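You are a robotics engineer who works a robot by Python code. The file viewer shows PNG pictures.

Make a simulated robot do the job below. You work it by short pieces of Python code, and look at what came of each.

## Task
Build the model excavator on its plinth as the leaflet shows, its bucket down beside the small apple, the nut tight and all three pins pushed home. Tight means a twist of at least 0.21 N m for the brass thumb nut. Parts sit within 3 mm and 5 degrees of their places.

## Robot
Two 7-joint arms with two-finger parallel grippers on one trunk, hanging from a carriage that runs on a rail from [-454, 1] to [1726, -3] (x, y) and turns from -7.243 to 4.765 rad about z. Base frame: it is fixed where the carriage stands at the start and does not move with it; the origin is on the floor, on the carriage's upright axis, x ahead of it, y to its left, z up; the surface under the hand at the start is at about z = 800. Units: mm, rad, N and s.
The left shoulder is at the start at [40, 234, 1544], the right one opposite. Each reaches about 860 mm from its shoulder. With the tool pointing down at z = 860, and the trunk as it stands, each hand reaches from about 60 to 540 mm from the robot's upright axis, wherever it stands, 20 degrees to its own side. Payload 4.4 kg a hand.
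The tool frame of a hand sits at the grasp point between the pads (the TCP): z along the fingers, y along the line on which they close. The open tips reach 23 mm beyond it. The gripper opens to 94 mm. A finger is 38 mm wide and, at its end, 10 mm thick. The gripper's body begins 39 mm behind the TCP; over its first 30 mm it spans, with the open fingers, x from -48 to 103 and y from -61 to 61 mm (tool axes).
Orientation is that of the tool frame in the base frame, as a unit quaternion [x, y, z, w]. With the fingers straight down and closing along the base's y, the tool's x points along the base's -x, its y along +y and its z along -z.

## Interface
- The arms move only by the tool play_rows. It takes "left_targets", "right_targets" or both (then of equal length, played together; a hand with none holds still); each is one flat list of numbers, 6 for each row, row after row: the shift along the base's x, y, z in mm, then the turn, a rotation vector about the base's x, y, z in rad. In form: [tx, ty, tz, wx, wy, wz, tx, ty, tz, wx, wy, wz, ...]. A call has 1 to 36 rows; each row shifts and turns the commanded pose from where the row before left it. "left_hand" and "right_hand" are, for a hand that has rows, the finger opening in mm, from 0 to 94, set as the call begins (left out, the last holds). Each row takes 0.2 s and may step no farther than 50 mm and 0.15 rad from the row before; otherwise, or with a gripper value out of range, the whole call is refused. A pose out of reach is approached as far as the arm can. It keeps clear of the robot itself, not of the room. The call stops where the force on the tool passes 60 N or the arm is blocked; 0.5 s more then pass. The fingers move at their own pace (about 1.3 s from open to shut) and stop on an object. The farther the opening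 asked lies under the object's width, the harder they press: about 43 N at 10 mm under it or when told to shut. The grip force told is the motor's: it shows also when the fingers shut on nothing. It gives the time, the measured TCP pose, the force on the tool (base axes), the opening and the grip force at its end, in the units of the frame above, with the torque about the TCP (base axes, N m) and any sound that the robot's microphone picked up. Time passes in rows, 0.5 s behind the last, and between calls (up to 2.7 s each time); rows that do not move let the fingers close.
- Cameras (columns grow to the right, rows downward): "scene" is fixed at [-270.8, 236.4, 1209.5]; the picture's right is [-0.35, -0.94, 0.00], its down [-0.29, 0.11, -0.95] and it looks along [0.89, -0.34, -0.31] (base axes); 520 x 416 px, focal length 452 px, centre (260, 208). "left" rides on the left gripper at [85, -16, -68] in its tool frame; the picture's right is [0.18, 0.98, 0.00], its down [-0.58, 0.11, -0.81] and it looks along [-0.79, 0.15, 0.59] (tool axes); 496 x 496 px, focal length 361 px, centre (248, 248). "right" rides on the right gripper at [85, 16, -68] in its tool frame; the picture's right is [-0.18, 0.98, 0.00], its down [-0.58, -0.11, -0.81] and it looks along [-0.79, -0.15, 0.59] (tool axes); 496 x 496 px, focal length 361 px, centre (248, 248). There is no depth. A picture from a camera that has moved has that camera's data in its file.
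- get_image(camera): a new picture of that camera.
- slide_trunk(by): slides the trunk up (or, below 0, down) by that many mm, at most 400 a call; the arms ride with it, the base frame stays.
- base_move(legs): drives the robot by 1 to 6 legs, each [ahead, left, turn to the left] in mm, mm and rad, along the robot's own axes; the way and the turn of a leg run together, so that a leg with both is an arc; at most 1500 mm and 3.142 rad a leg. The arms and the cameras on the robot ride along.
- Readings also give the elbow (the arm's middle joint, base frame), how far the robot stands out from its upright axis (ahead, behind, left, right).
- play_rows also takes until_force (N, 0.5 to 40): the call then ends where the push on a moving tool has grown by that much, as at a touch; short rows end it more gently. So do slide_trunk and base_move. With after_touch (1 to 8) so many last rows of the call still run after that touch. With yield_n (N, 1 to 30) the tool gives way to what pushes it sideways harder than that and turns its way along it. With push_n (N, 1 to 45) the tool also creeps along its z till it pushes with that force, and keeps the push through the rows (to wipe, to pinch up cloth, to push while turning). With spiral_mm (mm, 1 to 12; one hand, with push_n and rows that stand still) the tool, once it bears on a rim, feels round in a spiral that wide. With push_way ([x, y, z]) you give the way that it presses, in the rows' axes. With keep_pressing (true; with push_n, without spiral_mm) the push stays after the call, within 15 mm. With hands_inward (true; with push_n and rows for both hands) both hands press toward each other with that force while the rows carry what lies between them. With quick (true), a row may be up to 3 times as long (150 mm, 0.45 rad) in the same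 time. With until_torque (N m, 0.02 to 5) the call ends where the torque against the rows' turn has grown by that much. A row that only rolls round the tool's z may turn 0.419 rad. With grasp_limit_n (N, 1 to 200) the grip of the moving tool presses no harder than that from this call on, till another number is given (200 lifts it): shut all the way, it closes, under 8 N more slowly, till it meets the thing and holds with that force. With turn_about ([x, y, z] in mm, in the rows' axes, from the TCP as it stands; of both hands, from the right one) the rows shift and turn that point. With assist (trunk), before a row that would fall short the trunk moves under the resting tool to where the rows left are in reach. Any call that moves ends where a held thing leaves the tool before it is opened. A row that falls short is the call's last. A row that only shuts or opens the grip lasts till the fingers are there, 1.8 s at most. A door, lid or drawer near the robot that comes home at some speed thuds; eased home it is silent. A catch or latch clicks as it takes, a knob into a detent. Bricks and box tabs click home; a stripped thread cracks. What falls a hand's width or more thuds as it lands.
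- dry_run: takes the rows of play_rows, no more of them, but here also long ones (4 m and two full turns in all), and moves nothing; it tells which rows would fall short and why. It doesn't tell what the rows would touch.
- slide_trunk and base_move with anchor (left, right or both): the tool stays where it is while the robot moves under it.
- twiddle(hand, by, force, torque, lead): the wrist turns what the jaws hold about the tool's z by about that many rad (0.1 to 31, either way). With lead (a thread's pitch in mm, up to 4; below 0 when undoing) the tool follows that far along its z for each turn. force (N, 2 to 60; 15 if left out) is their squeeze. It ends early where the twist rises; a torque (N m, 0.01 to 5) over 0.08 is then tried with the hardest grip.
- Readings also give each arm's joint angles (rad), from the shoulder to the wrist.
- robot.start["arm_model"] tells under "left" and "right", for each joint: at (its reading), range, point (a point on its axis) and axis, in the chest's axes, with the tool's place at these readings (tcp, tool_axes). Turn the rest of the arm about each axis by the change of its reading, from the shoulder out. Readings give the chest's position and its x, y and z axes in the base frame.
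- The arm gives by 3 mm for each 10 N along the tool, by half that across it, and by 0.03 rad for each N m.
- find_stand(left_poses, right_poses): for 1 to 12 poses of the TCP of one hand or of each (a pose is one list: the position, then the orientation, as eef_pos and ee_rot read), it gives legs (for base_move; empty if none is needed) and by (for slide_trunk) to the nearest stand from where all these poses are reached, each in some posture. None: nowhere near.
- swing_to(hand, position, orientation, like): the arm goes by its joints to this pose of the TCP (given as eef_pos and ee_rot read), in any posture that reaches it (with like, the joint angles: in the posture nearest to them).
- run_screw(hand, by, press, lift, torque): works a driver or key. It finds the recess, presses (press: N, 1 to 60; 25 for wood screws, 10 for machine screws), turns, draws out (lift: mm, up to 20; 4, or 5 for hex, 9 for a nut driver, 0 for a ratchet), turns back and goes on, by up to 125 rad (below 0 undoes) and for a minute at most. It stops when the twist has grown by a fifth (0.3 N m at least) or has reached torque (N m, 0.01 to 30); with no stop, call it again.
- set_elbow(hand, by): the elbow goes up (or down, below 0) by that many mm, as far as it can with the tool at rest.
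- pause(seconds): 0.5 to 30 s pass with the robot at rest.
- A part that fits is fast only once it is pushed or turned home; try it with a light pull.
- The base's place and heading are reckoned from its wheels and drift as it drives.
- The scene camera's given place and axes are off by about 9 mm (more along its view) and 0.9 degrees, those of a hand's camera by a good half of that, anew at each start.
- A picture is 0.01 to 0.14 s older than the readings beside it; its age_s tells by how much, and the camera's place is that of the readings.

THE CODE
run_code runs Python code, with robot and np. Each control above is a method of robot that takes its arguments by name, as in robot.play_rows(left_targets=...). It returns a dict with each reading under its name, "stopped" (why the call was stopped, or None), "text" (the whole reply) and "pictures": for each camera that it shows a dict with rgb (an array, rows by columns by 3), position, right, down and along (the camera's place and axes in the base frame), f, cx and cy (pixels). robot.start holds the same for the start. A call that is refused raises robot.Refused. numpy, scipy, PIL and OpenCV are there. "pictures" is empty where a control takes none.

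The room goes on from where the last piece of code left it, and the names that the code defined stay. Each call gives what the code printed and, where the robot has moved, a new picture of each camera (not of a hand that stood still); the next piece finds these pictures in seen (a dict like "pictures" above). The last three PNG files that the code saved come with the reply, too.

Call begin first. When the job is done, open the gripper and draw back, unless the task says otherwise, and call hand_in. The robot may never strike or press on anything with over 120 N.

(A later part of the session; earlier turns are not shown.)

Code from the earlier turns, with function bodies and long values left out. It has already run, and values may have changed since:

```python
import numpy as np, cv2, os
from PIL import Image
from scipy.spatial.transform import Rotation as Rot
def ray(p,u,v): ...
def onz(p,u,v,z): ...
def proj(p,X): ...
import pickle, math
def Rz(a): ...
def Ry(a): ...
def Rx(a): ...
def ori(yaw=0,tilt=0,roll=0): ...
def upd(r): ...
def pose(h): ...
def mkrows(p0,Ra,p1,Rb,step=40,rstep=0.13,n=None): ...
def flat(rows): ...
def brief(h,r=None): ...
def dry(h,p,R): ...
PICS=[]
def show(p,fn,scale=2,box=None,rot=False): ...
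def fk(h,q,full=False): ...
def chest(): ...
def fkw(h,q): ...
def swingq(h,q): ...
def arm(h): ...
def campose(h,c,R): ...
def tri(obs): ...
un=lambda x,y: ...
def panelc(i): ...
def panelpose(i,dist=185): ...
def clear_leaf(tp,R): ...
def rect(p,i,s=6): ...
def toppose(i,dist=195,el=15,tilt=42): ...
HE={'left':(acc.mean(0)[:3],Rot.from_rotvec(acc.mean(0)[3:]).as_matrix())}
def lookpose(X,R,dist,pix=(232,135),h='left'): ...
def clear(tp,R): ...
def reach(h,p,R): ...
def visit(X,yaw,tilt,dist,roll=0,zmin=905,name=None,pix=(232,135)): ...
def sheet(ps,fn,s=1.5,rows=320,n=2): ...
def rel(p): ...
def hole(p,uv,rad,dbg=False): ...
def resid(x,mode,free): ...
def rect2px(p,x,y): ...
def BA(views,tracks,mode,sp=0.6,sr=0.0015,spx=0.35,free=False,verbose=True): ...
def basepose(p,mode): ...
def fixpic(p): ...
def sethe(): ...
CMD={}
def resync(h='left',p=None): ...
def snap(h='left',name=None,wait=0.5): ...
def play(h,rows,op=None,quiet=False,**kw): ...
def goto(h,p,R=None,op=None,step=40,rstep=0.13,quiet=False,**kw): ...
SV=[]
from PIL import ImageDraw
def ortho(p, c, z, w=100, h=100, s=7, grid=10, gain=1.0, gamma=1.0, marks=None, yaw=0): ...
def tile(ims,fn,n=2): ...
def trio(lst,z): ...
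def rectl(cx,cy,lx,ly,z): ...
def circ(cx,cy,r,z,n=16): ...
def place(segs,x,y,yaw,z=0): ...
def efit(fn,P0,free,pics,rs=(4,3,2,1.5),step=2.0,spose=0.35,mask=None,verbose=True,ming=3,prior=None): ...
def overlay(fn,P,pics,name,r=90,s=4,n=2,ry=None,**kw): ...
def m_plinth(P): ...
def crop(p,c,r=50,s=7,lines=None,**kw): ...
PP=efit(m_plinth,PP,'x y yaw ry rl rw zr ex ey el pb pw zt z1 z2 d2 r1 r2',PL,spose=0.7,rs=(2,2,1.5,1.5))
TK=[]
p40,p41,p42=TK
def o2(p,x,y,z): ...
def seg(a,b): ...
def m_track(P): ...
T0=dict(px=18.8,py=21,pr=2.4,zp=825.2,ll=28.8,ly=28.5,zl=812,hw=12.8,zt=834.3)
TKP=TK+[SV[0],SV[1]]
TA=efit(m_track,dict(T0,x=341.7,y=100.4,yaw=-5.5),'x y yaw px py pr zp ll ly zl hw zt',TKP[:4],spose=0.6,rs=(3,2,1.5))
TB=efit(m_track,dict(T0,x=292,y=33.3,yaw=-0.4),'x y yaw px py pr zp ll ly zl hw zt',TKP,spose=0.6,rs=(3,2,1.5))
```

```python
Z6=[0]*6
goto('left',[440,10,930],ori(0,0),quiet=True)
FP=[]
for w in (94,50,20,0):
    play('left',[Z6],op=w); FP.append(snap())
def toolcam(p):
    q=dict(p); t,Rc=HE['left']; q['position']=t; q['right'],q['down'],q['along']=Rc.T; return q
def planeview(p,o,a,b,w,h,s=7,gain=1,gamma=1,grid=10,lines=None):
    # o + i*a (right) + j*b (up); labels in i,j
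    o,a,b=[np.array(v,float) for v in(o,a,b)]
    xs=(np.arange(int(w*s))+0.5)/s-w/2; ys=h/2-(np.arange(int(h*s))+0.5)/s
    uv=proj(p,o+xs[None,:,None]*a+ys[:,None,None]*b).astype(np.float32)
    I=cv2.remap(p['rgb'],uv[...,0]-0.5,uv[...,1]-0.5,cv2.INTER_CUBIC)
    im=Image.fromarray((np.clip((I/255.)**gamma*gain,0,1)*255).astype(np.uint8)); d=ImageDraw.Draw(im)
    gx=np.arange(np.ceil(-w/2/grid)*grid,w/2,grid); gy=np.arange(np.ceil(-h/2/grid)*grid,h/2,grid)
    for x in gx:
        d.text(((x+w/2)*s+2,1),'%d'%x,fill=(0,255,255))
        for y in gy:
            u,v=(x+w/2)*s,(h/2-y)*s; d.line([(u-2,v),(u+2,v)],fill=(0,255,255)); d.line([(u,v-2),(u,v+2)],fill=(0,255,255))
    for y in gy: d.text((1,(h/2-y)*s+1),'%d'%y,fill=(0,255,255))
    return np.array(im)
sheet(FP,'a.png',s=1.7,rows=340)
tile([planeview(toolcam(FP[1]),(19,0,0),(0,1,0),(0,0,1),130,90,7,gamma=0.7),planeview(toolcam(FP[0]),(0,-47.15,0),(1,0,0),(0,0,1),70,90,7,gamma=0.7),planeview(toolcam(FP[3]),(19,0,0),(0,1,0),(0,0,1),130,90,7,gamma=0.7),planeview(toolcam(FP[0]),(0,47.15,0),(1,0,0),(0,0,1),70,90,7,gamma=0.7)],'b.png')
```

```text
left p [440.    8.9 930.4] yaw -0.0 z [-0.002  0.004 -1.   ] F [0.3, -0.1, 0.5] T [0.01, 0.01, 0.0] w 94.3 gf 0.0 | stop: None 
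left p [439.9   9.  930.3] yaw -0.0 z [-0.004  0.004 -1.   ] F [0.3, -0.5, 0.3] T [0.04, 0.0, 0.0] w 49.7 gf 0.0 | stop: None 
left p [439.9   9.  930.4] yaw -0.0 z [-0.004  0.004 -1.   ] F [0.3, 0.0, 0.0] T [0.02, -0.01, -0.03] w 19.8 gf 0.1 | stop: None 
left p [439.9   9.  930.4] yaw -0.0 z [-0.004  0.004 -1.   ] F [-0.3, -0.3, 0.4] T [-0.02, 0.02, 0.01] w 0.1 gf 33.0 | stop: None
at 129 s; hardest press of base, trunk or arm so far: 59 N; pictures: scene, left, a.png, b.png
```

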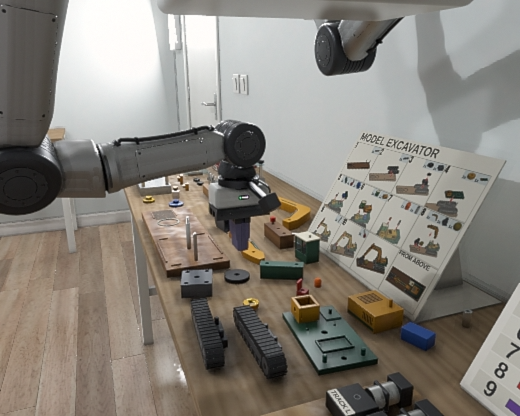

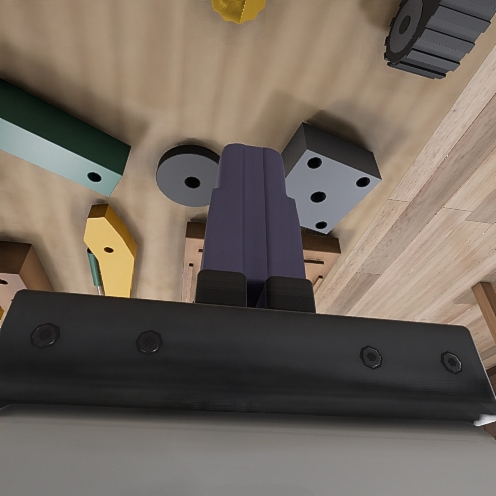

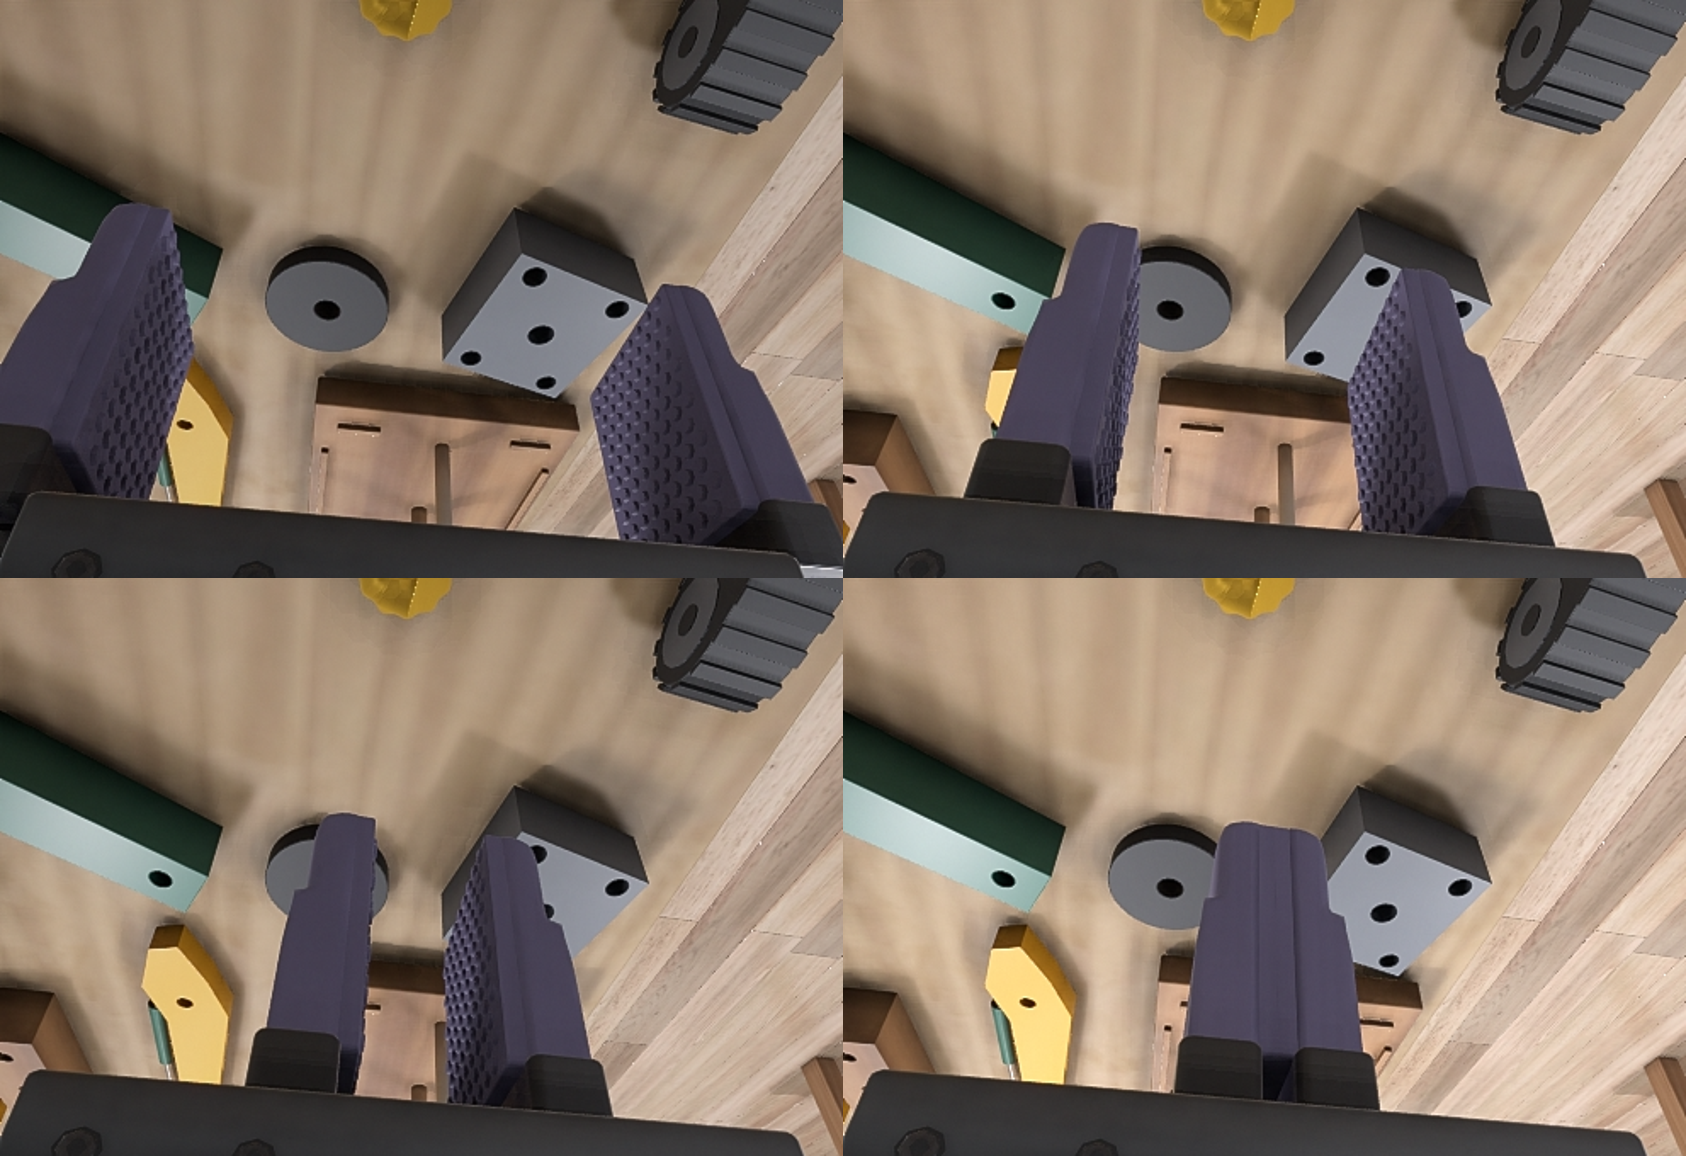

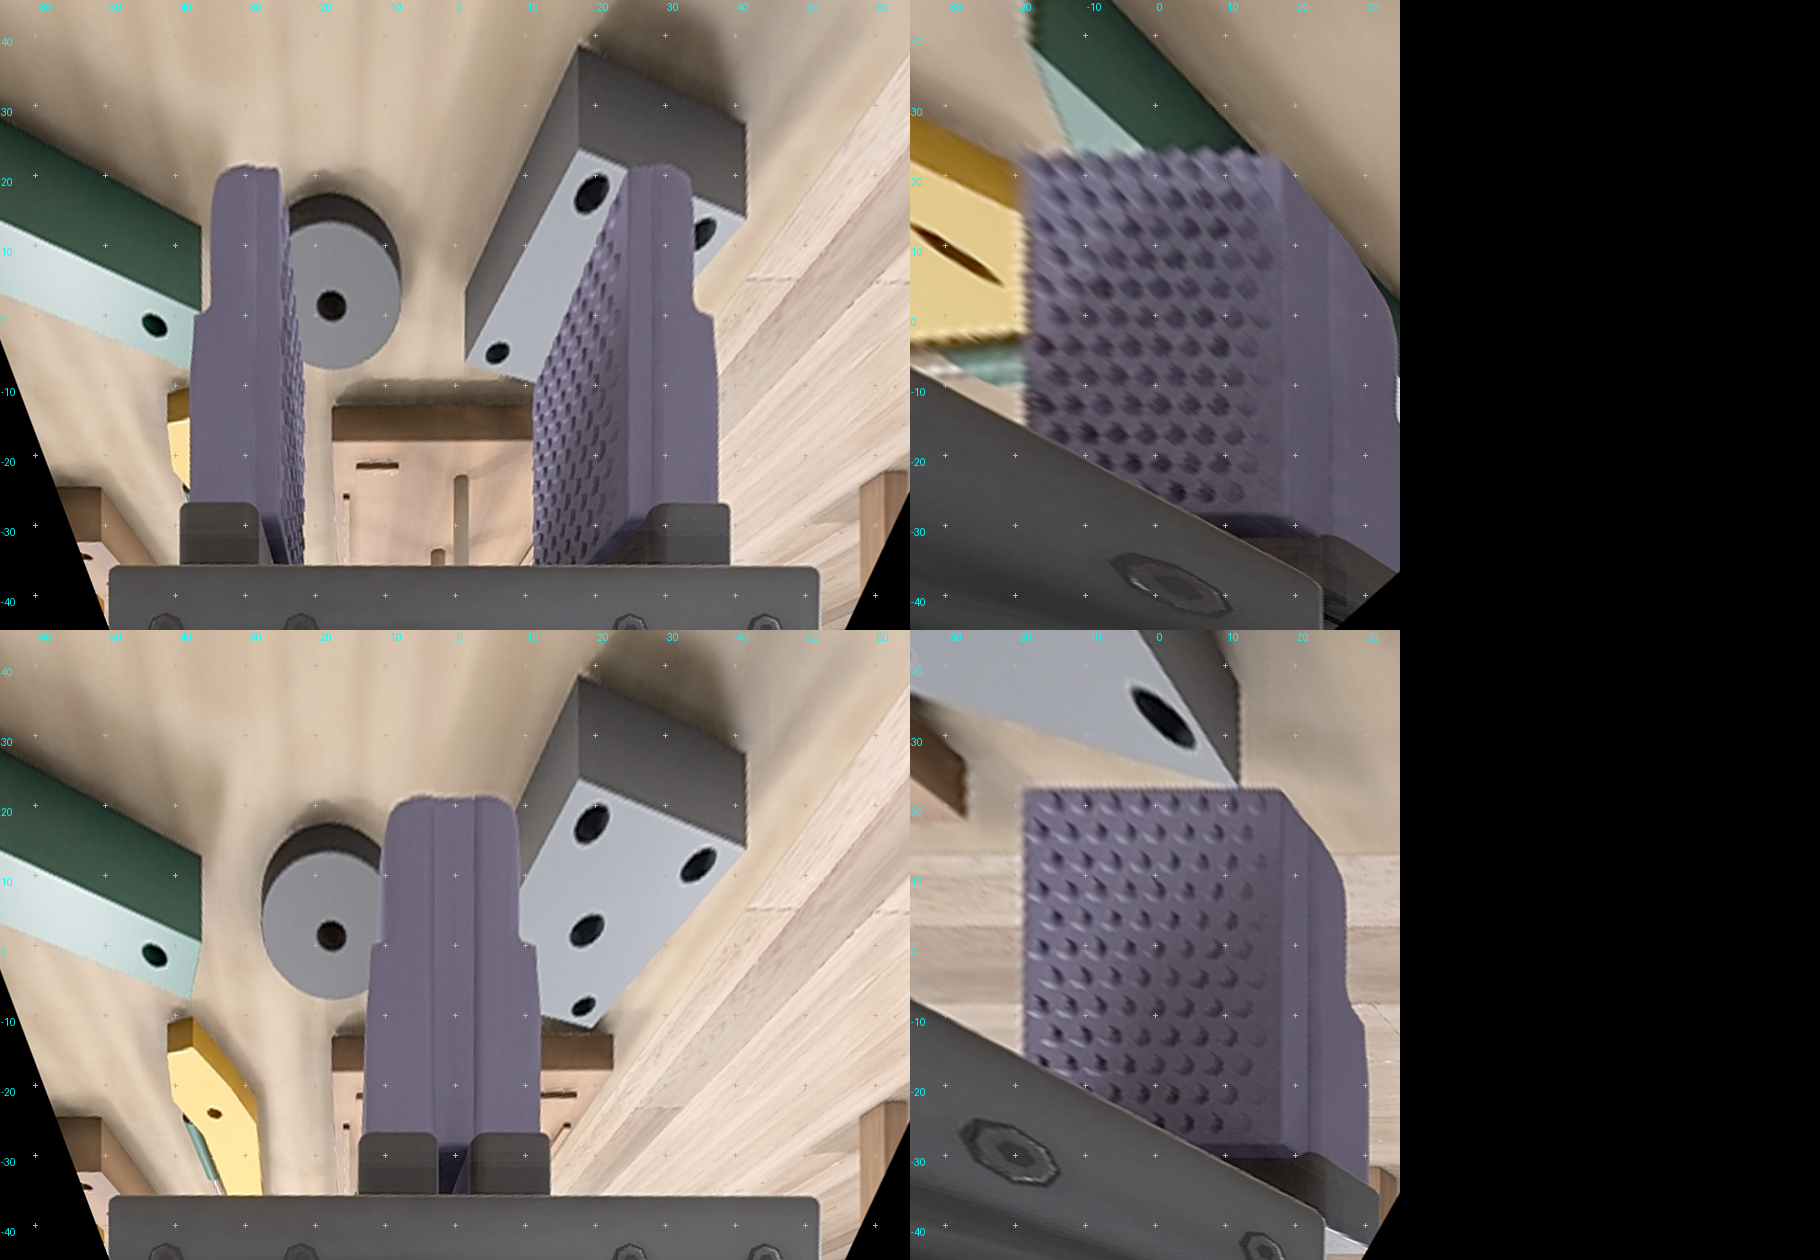

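```python
def fine(p,R=None,n=3,tol=0.35,rtol=0.003,h='left',verbose=True):
    # bring the measured pose (mean of both sources) onto p,R
    p=np.array(p,float)
    if R is None: R=CMD[h][1]
    for k in range(n+1):
        q=snap(); e=p-q['TP']; w=Rot.from_matrix(R@q['TR'].T).as_rotvec()
        if (abs(e).max()<tol and abs(w).max()<rtol) or k==n: break
        r=play(h,mkrows(np.zeros(3),np.eye(3),e*0.85,Rot.from_rotvec(w*0.85).as_matrix(),step=10),quiet=True)
        if r['stopped']: break
    if verbose: print('fine',k,'err',-e,'rot mrad',(-w*1e3).round(1),'pic',q['id'])
    return q
def down(d,f=3,step=2.0,h='left',v=(0,0,-1),**kw):
    n=max(1,int(math.ceil(d/step))); n=min(n,36)
    return play(h,[list(np.array(v)*d/n)+[0,0,0]]*n,until_force=f,**kw)
goto('left',[455,10,836],ori(0,0),quiet=True)
q=fine([455,10,836],ori(0,0))
r=down(16,3,step=1)
r=robot.pause(seconds=1); upd(r); brief('left',r); q=snap(); print(q['TP'])
print(r['text'])
```

```text
fine 3 err [-0.566  0.146  0.699] rot mrad [-4.8  7.   0.1] pic 50
left p [455.8   8.5 823.1] yaw 0.0 z [-0.006 -0.006 -1.   ] F [-0.7, -0.4, -0.4] T [-0.01, 0.0, 0.01] w 0.1 gf 33.5 | stop: stopped in row 16 (left hand): the force on the tool changed by as much as was asked; the commanded pose now lies on the row's line, as far along as the tool got 
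   !! ["stopped in row 16 (left hand): the force on the tool changed by as much as was asked; the commanded pose now lies on the row's line, as far along as the tool got"]
left p [454.    9.5 822.5] yaw 0.0 z [-0.006 -0.006 -1.   ] F [-0.3, 0.2, 0.8] T [0.0, 0.02, 0.01] w 0.1 gf 33.2 | stop: None 
[454.857   8.865 822.559]
time: 138.1
left_eef_pos: [454.0, 9.5, 822.5]
left_ee_rot: [0.0, 1.0, -0.003, -0.003]
left_force: [-0.3, 0.2, 0.8]
left_mean force: [0.01, 0.21, -0.08]
left_torque: [0.0, 0.02, 0.01]
left_grip_width: 0.1
left_gripper_force: 33.2
left_joint angles: [0.347, 0.291, -1.431, 1.588, 0.401, -1.363, 1.34]
left_elbow: [374.9, 314.4, 1079.5]
right_eef_pos: [872.4, -236.4, 1578.3]
right_ee_rot: [0.001, 0.622, 0.022, 0.783]
right_force: [-0.1, 0.2, 0.2]
right_mean force: [-0.15, -0.34, -0.12]
right_torque: [-0.01, 0.01, 0.02]
right_grip_width: 94.1
right_gripper_force: 0.1
right_joint angles: [0.995, 0.086, -0.059, 1.803, 0.051, -0.991, 0.112]
right_elbow: [573.4, -264.4, 1247.2]
trunk travel left (down, up): [-561.0, 209.0]
robot x, y, heading: [203.4, -0.7, 0.001]
stands out: [697.0, 94.0, 379.0, 319.0]
chest position: [203.3, -0.2, 1424.8]
chest axes: [[1.0, 0.002, 0.0], [-0.002, 1.0, 0.0], [0.0, 0.0, 1.0]]
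hardest press of base, trunk or arm so far: 59 N
stops so far: 3
at 139 s; hardest press of base, trunk or arm so far: 59 N; pictures: scene, left
```

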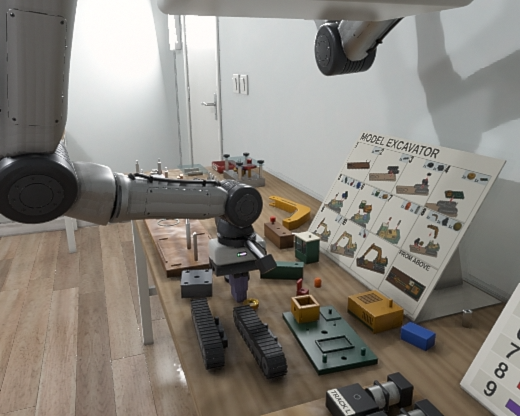

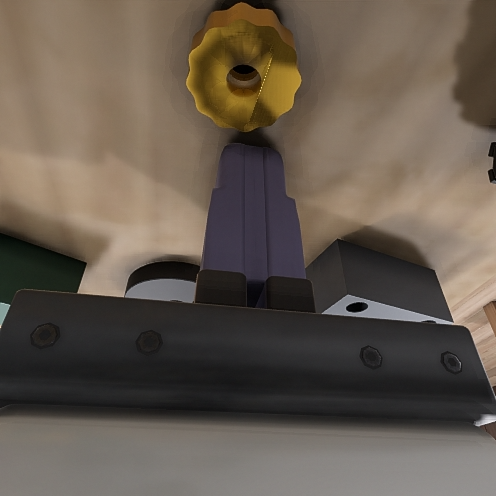

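```python
def fine(p,R=None,n=3,tol=0.45,rtol=0.008,h='left',verbose=True,pt=(0,0,0),gain=0.8):
    # bring the tool point pt onto its place for the tool pose p,R
    p=np.array(p,float); pt=np.array(pt,float)
    if R is None: R=CMD[h][1]
    hist=[]
    for k in range(n+1):
        q=snap(); e=(p+R@pt)-(q['TP']+q['TR']@pt); w=Rot.from_matrix(R@q['TR'].T).as_rotvec()
        hist.append((-e).round(1).tolist()+(-w*1e3).round(0).tolist())
        if (abs(e).max()<tol and abs(w).max()<rtol) or k==n: break
        w=np.where(abs(w)>rtol*0.6,w*0.6,0); e=np.where(abs(e)>tol*0.5,e*gain,0)-np.cross(w,R@pt)
        r=play(h,mkrows(np.zeros(3),np.eye(3),e,Rot.from_rotvec(w).as_matrix(),step=10),quiet=True)
        if r['stopped']: break
    if verbose: print('fine',hist,'pic',q['id'])
    return q
def shift(d,h='left',step=30,**kw): return goto(h,CMD[h][0]+np.array(d,float),step=step,**kw)
def grip(w=0,**kw): return play('left',[Z6],op=w,**kw)
def oframe(P,x=0,y=0,z=0): return np.array([P['x'],P['y'],z])+Rz(P['yaw'])@np.array([x,y,0.])
def mean_f(t=1):
    r=robot.pause(seconds=t); upd(r); print('meanF',r['left_mean force'],'T',r['left_torque'],'w',r['left_grip_width'],'gf',r['left_gripper_force']); return np.array(r['left_mean force'])
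shift([0,0,80],quiet=True)
g=oframe(TA,49,0,833); R=ori(TA['yaw'])
goto('left',g+[0,0,70],R,op=46,quiet=True)
goto('left',g+[0,0,32],R,quiet=True)
q=fine(g+[0,0,32],R)
Image.fromarray(crop(q,(248,150),240,3,lines=m_track(TA),ry=150,tick=20,gamma=0.7)).save('a.png')
```

```text
fine [[-1.4, 0.3, -2.0, 0.0, 2.0, 2.0], [-0.6, 0.9, 0.3, -0.0, 2.0, 3.0], [1.1, 0.6, 1.5, -1.0, 2.0, 2.0], [-1.7, -0.6, -0.5, 0.0, 2.0, 2.0]] pic 55
at 145 s; hardest press of base, trunk or arm so far: 59 N; pictures: scene, left, a.png
```

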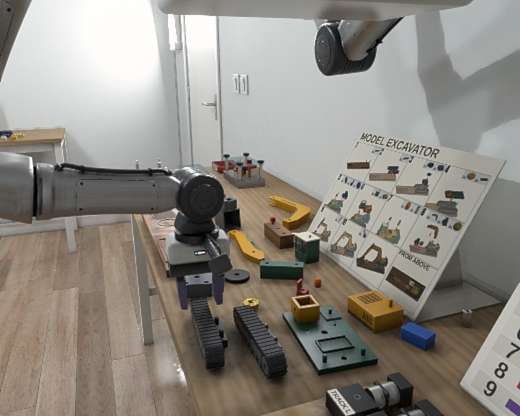

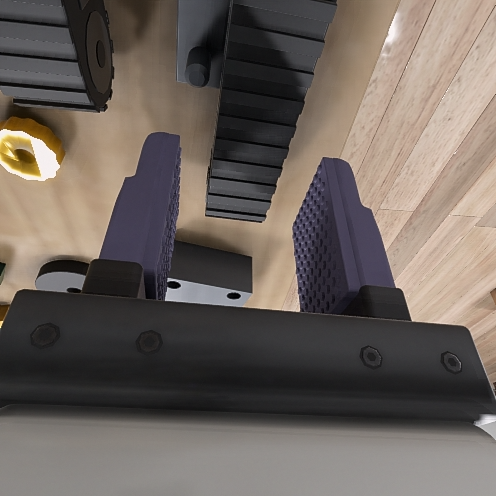

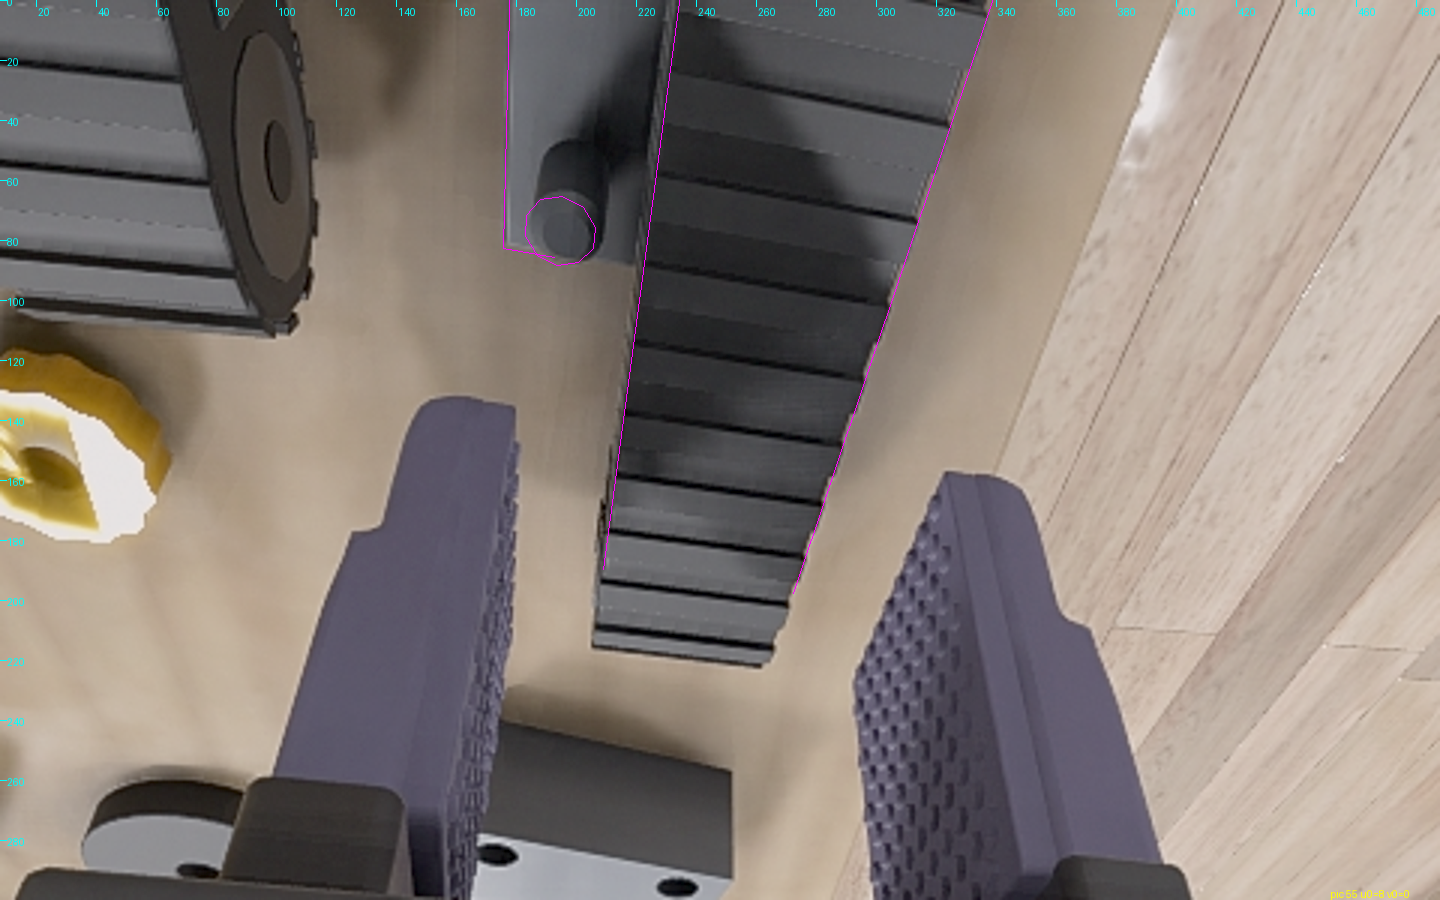

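```python
def gmask(w):
    # mask of fingers and body for opening w
    tc=toolcam(PICS[-1]); M=np.zeros((496,496),np.uint8)
    for sy in(-1,1):
        for (t,z0,z1) in((10.5,0,23.5),(13.5,-27,0),(15,-40,-26)):
            P=np.array([[x,sy*(w/2+y),z] for x in(-19.5,19.5 if t<14 else 23) for y in(-0.5,t) for z in(z0,z1)])
            cv2.fillConvexPoly(M,cv2.convexHull(proj(tc,P).astype(np.int32)),1)
    cv2.fillPoly(M,[np.array([(0,286),(496,320),(496,496),(0,496)])],1)
    return cv2.dilate(M,np.ones((5,5),np.uint8))
_snap2=snap
def snap(h='left',name=None,wait=0.5):
    p=_snap2(h,name,wait)
    if h=='left': p['mask']=gmask(p['w'])
    return p
for i in range(52,56):
    p=PICS[i]; p['mask']=gmask(p['w'])
    P=efit(m_track,TA,'',[p],spose=5,rs=(8,5,3,2),verbose=False)
    print(i,'cmd',p['cmd'][0].round(1),'tool',p['tp'],'avg',p['TP'].round(1),'vision',(p['TP']-P['_off'][0]).round(1))
```

```text
52 cmd [390.3  96.6 865. ] tool [389.1  97.1 862.8] avg [388.9  96.8 863. ] vision [388.5  97.2 864. ]
53 cmd [391.5  96.4 866.6] tool [390.1  96.6 865.6] avg [389.7  97.5 865.3] vision [389.3  97.  865.7]
54 cmd [392.   95.7 866.4] tool [392.   97.5 867. ] avg [391.4  97.1 866.5] vision [390.3  96.6 866.9]
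55 cmd [391.1  95.2 865.2] tool [388.4  95.9 864.5] avg [388.6  95.9 864.5] vision [389.   96.  865.3]
at 145 s; hardest press of base, trunk or arm so far: 59 N; pictures: none, as the robot has not moved
```

```python
r=shift([1,0.3,-32],step=8,until_force=5)
grip(0)
q1=snap()
shift([0,0,50],step=15)
mean_f(); q=snap()
def inhand(fn,P,q,free='x y yaw dz',d=None,**kw):
    return efit(fn,P,free,[q],spose=0,**kw)
P=inhand(m_track,dict(TA,dz=0),q1,'x y yaw',rs=(8,5,3,2))
print('in tool',q1['TR'].T@(oframe(P,0,0,800)-q1['TP']))
P2=inhand(m_track,dict(P,dz=q['TP'][2]-q1['TP'][2],x=P['x']+q['TP'][0]-q1['TP'][0],y=P['y']+q['TP'][1]-q1['TP'][1]),q,rs=(8,5,3,2))
print('in tool',q['TR'].T@(oframe(P2,0,0,800+P2['dz'])-q['TP']))
Image.fromarray(crop(q,(248,150),240,3,lines=m_track(P2),ry=150,tick=20,gamma=0.7)).save('a.png')
```

```text
left p [391.6  97.9 832.9] yaw -4.5 z [-0.002  0.    -1.   ] F [-0.1, 0.4, 0.5] T [-0.02, 0.05, 0.01] w 45.7 gf 0.2 | stop: None 
left p [391.7  97.7 832.9] yaw -4.5 z [-0.002  0.    -1.   ] F [-0.2, 0.6, 0.2] T [-0.01, 0.06, -0.02] w 25.4 gf 43.0 | stop: None 
left p [391.4  97.5 883.7] yaw -4.6 z [ 0.002 -0.    -1.   ] F [-0.4, 0.6, -1.7] T [0.01, -0.06, -0.01] w 25.4 gf 42.9 | stop: None 
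meanF [-0.15, -0.09, -1.23] T [-0.01, -0.07, -0.02] w 25.4 gf 43.3
x=341.36(0.12) y=102.07(0.03) yaw=-3.44(0.12) | n [45] of 168 rms 0.50 off [[-0.0, -0.0, -0.0]]
in tool [50.116  0.042 32.742]
x=342.45(0.13) y=101.65(0.02) yaw=-4.53(0.10) dz=49.18(0.09) | n [48] of 169 rms 0.23 off [[-0.0, -0.0, -0.0]]
in tool [48.699 -0.048 33.729]
at 151 s; hardest press of base, trunk or arm so far: 59 N; pictures: scene, left, a.png
```

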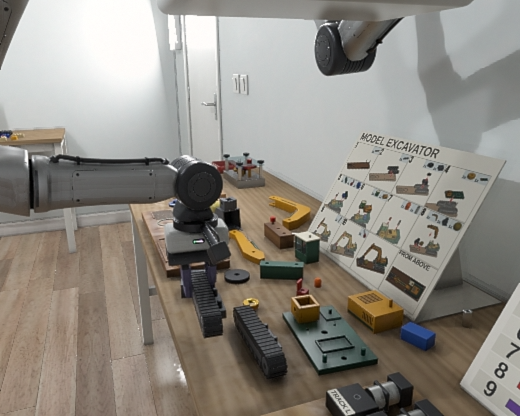

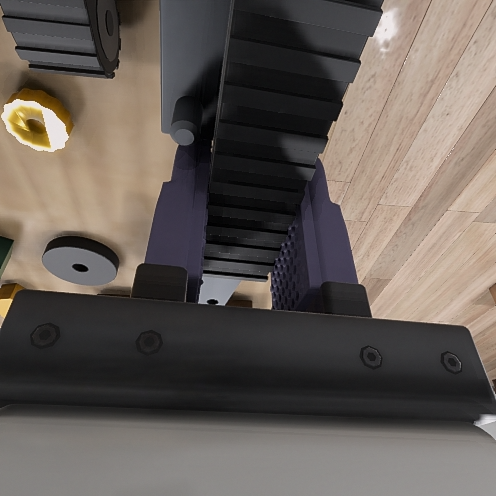

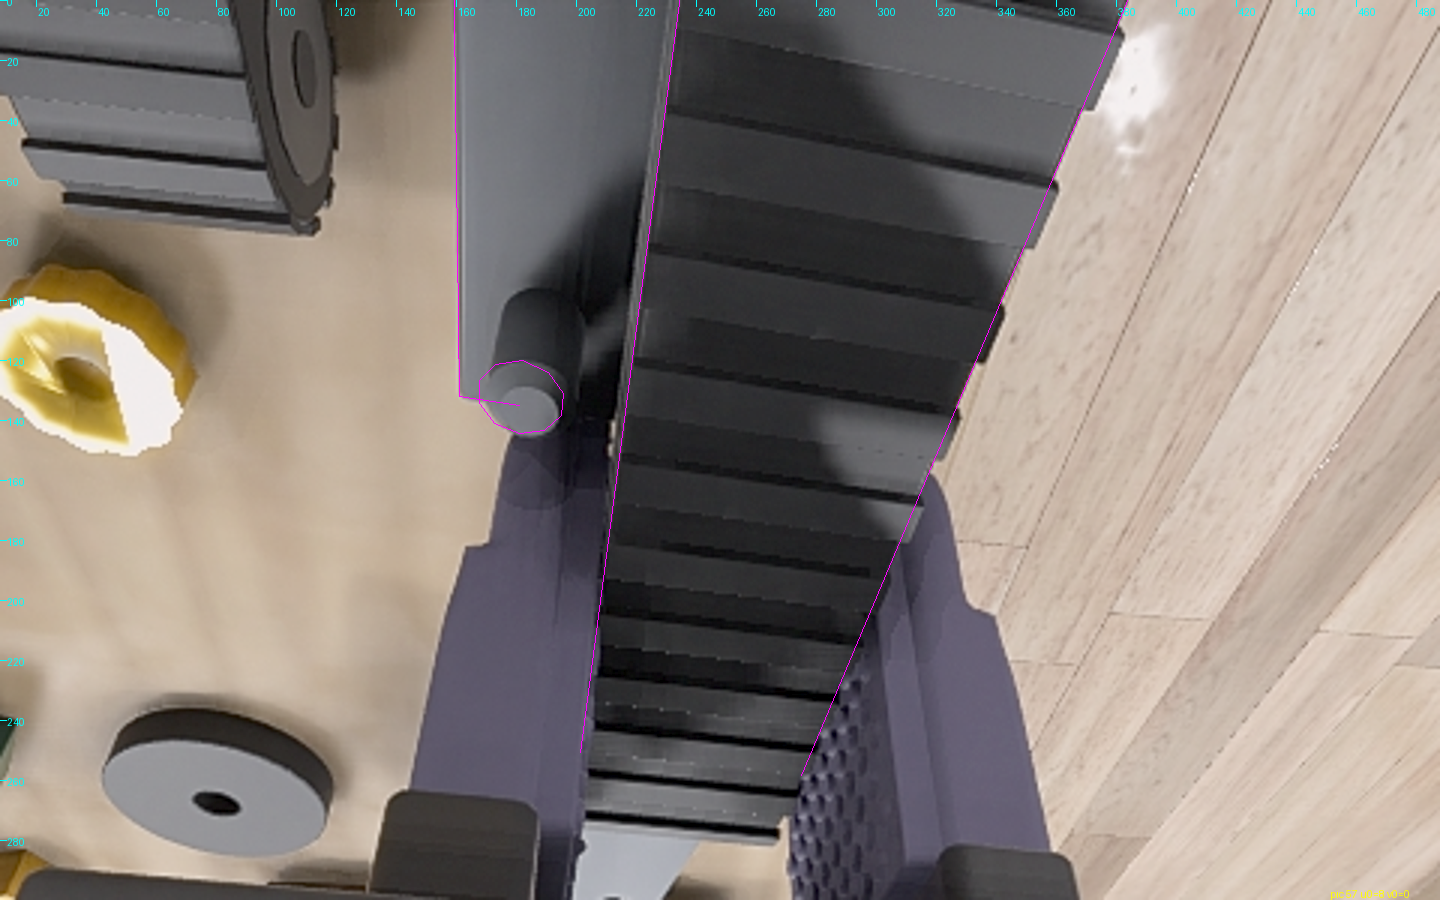

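```python
R=ori(PP['yaw']); tgt=oframe(PP,50,44.2,854)
goto('left',[400,97,950],R,step=25,quiet=True)
goto('left',[tgt[0],tgt[1],950],R,step=35,quiet=True)
goto('left',tgt+[0,0,30],R,step=20,quiet=True)
goto('left',tgt+[0,0,9],R,step=7,quiet=True)
q=snap(); print(q['TP'],tgt,q['err'])
def cyl(cx,cy,r,z0,z1,cam):
    d=np.array([cx,cy])-cam[:2]; D=np.linalg.norm(d); d/=D; n=np.array([-d[1],d[0]]); out=[]
    for sg in(-1,1):
        c=np.array([cx,cy])+sg*n*r*np.sqrt(1-(r/D)**2)-d*r*r/D
        out+=seg((*c,z0),(*c,z1))
    return out
Image.fromarray(crop(q,(248,150),240,3,lines=m_plinth(PP),ry=150,tick=20,gamma=0.7)).save('a.png')
```

```text
[727.878  99.999 863.406] [730.363  99.065 854.   ] [-2.485  0.934  0.406  2.477  2.421 -0.354]
at 158 s; hardest press of base, trunk or arm so far: 59 N; pictures: scene, left, a.png
```

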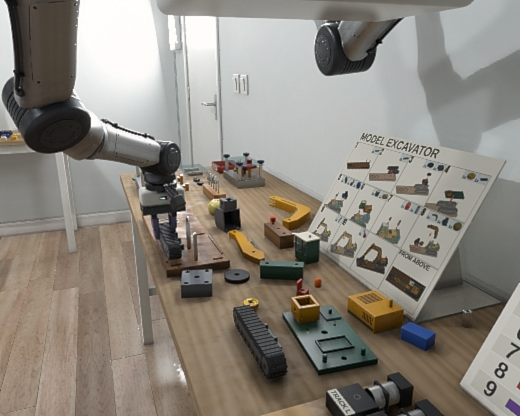

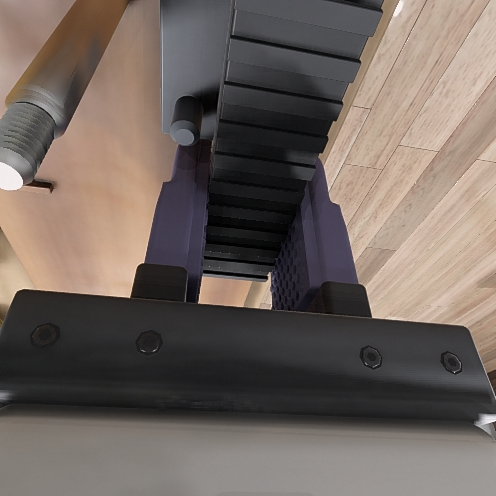

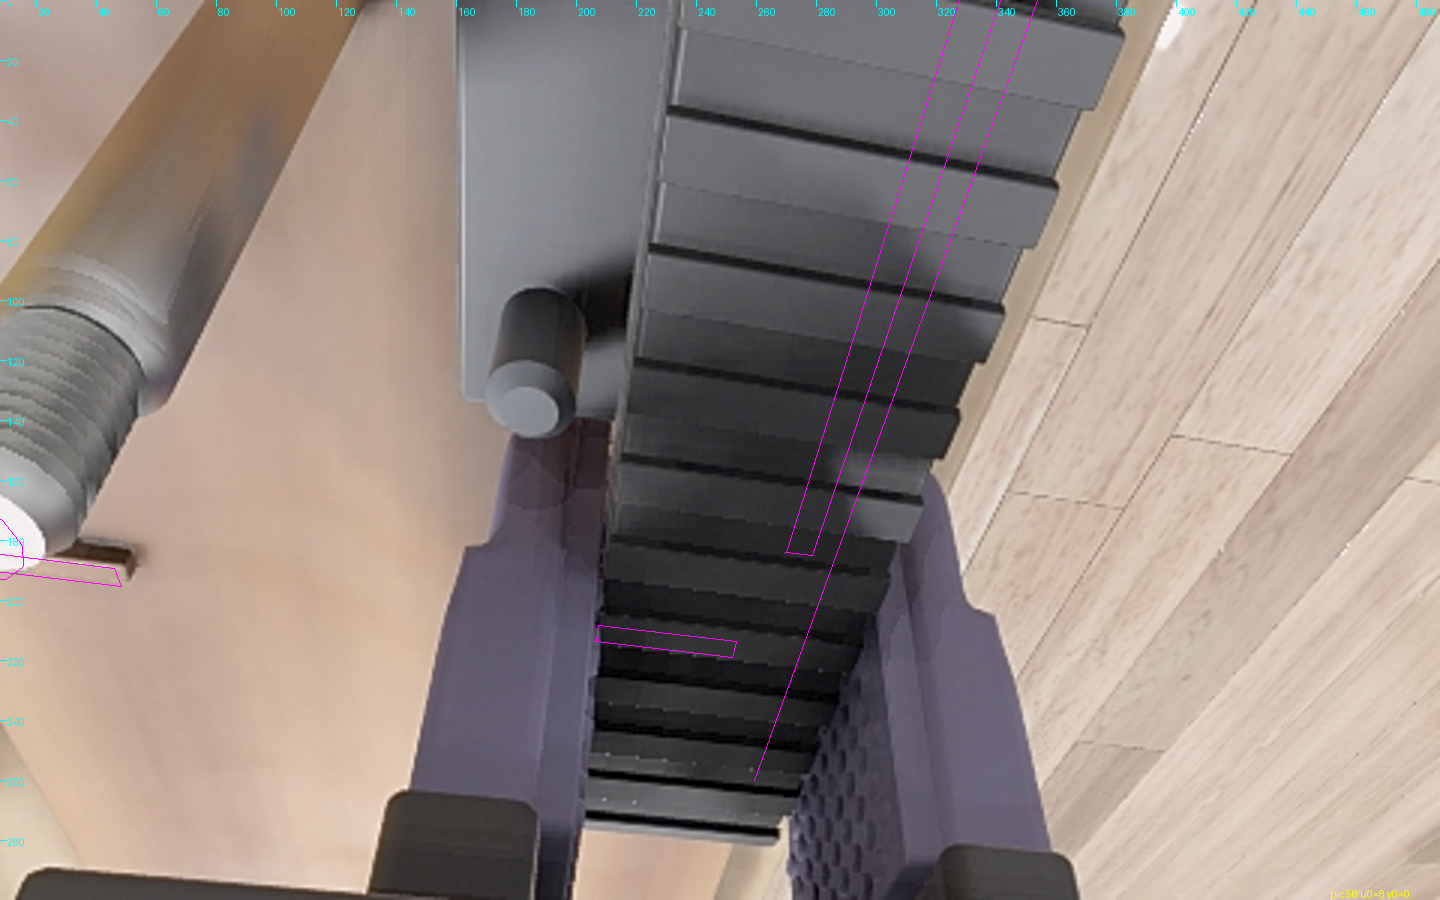

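```python
def addmask(q,poly):
    q['mask']=q['mask'].copy(); cv2.fillPoly(q['mask'],[np.array(poly,np.int32)],1)
addmask(q,[(155,0),(496,0),(496,300),(155,300)])
def m_posts(q):
    def fn(P):
        c=oframe(P); s=cyl(c[0],c[1],P.get('rp',4.7),835,875,q['position'])
        s+=list(place(circ(0,0,P['r1'],P['z1'],12)+rectl(P['ex'],-P['ey'],P['rw'],P['el'],P['zr'])[1:3],P['x'],P['y'],P['yaw']))
        return s
    return fn
P=efit(m_posts(q),dict(PP,rp=4.7),'rp',[q],spose=1.5,rs=(10,6,3,2),step=1)
true=q['TP']-P['_off'][0]; print(true,tgt)
Image.fromarray(crop(q,(100,110),110,5,lines=np.array(m_posts(q)(P))+P['_off'][0],tick=20,gamma=0.7)).save('a.png')
```

```text
rp=4.86(0.05) | n [94] of 110 rms 0.19 off [[0.3, 0.6, -1.1]]
[727.551  99.424 864.542] [730.363  99.065 854.   ]
at 158 s; hardest press of base, trunk or arm so far: 59 N; pictures: a.png
```

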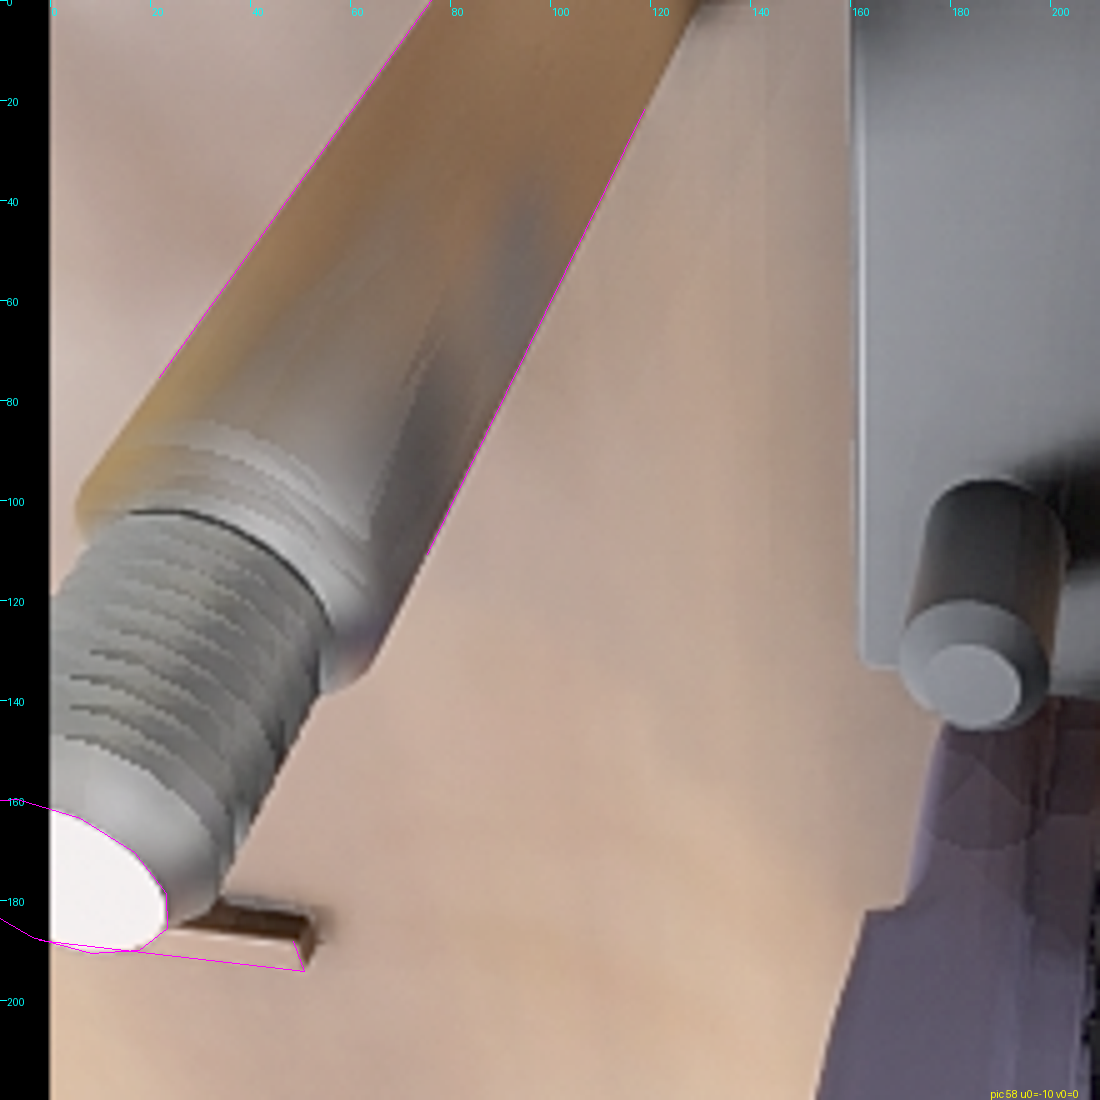

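```python
shift([2.6,-0.6,0],quiet=True)
r=down(14,2.5,step=1)
q=snap(); addmask(q,[(155,0),(496,0),(496,300),(155,300)]); print(q['TP'],np.degrees(Rot.from_matrix(q['TR']@R.T).as_rotvec())); mean_f()
P=efit(m_posts(q),dict(PP,rp=4.85),'',[q],spose=1.0,rs=(10,6,3,2),step=1)
true=q['TP']-P['_off'][0]; print(true,tgt)
Image.fromarray(crop(q,(248,150),240,3,lines=np.array(m_posts(q)(P))+P['_off'][0],ry=150,tick=20,gamma=0.7)).save('a.png')
```

```text
left p [730.6  99.5 852.7] yaw 0.1 z [-0.002  0.002 -1.   ] F [-0.5, 0.9, 0.5] T [-0.02, -0.07, -0.03] w 25.4 gf 43.0 | stop: stopped in row 13 (left hand): the force on the tool changed by as much as was asked; the commanded pose now lies on the row's line, as far along as the tool got 
   !! ["stopped in row 13 (left hand): the force on the tool changed by as much as was asked; the commanded pose now lies on the row's line, as far along as the tool got"]
[730.535 100.097 852.136] [0.056 0.046 0.002]
meanF [-0.2, 0.05, 0.28] T [-0.01, -0.01, 0.03] w 25.4 gf 42.9
 | n [87] of 110 rms 0.26 off [[0.2, 0.9, -4.6]]
[730.333  99.235 856.758] [730.363  99.065 854.   ]
at 163 s; hardest press of base, trunk or arm so far: 59 N; pictures: scene, left, a.png
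```

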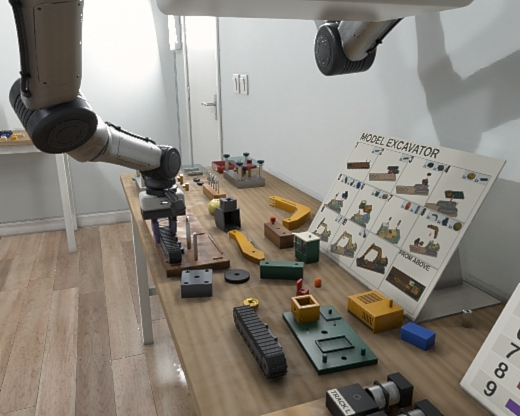

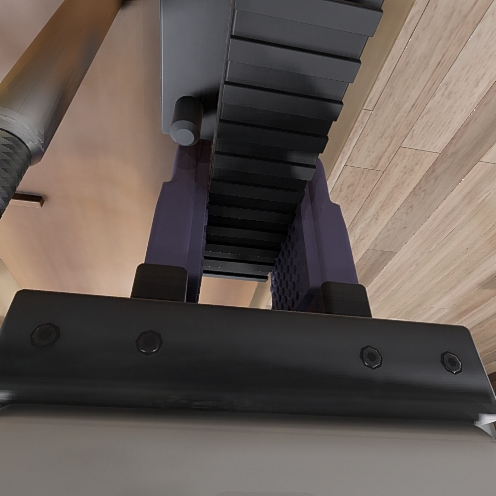

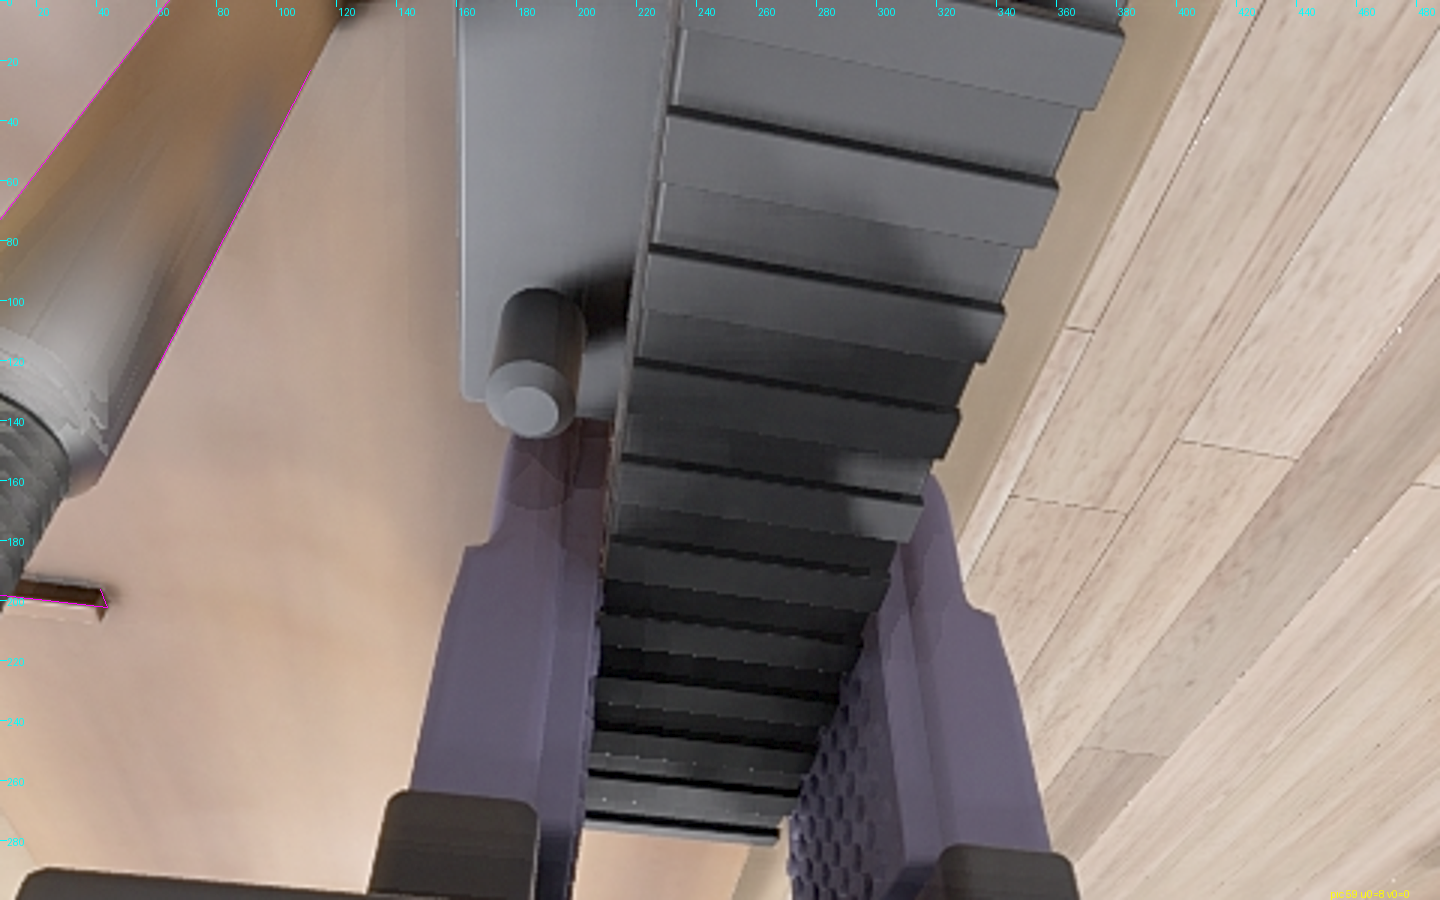

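```python
grip(40,quiet=True)
shift([0,0,40],step=10,quiet=True); 
goto('left',[715,85,960],ori(0,0),op=94,quiet=True)
q=snap()
TA2=dict(TA); c=oframe(PP,0,44.95); TA2.update(x=c[0],y=c[1],yaw=PP['yaw'],dz=20)
P=efit(m_plinth,PP,'',[q],spose=1.5,rs=(3,2,1.5))
TA2=efit(m_track,dict(TA2),'x y yaw',[q],spose=0,rs=(3,2,1.5))
print('track in plinth frame',Rz(-PP['yaw'])@(oframe(TA2)-P['_off'][0]-oframe(PP)),TA2['yaw']-PP['yaw'])
Image.fromarray(crop(q,(248,150),240,3,lines=np.r_[m_plinth(PP)+P['_off'][0],m_track(TA2)],ry=150,tick=20,gamma=0.7)).save('a.png')
```

```text
| n [187] of 628 rms 0.29 off [[1.7, -0.1, -1.4]]
x=682.05(0.11) y=100.04(0.06) yaw=0.24(0.11) | n [75] of 170 rms 0.26 off [[-0.0, -0.0, 0.0]]
track in plinth frame [ 0.021 45.411  1.374] 0.027229753913053795
at 166 s; hardest press of base, trunk or arm so far: 59 N; pictures: scene, left, a.png
```

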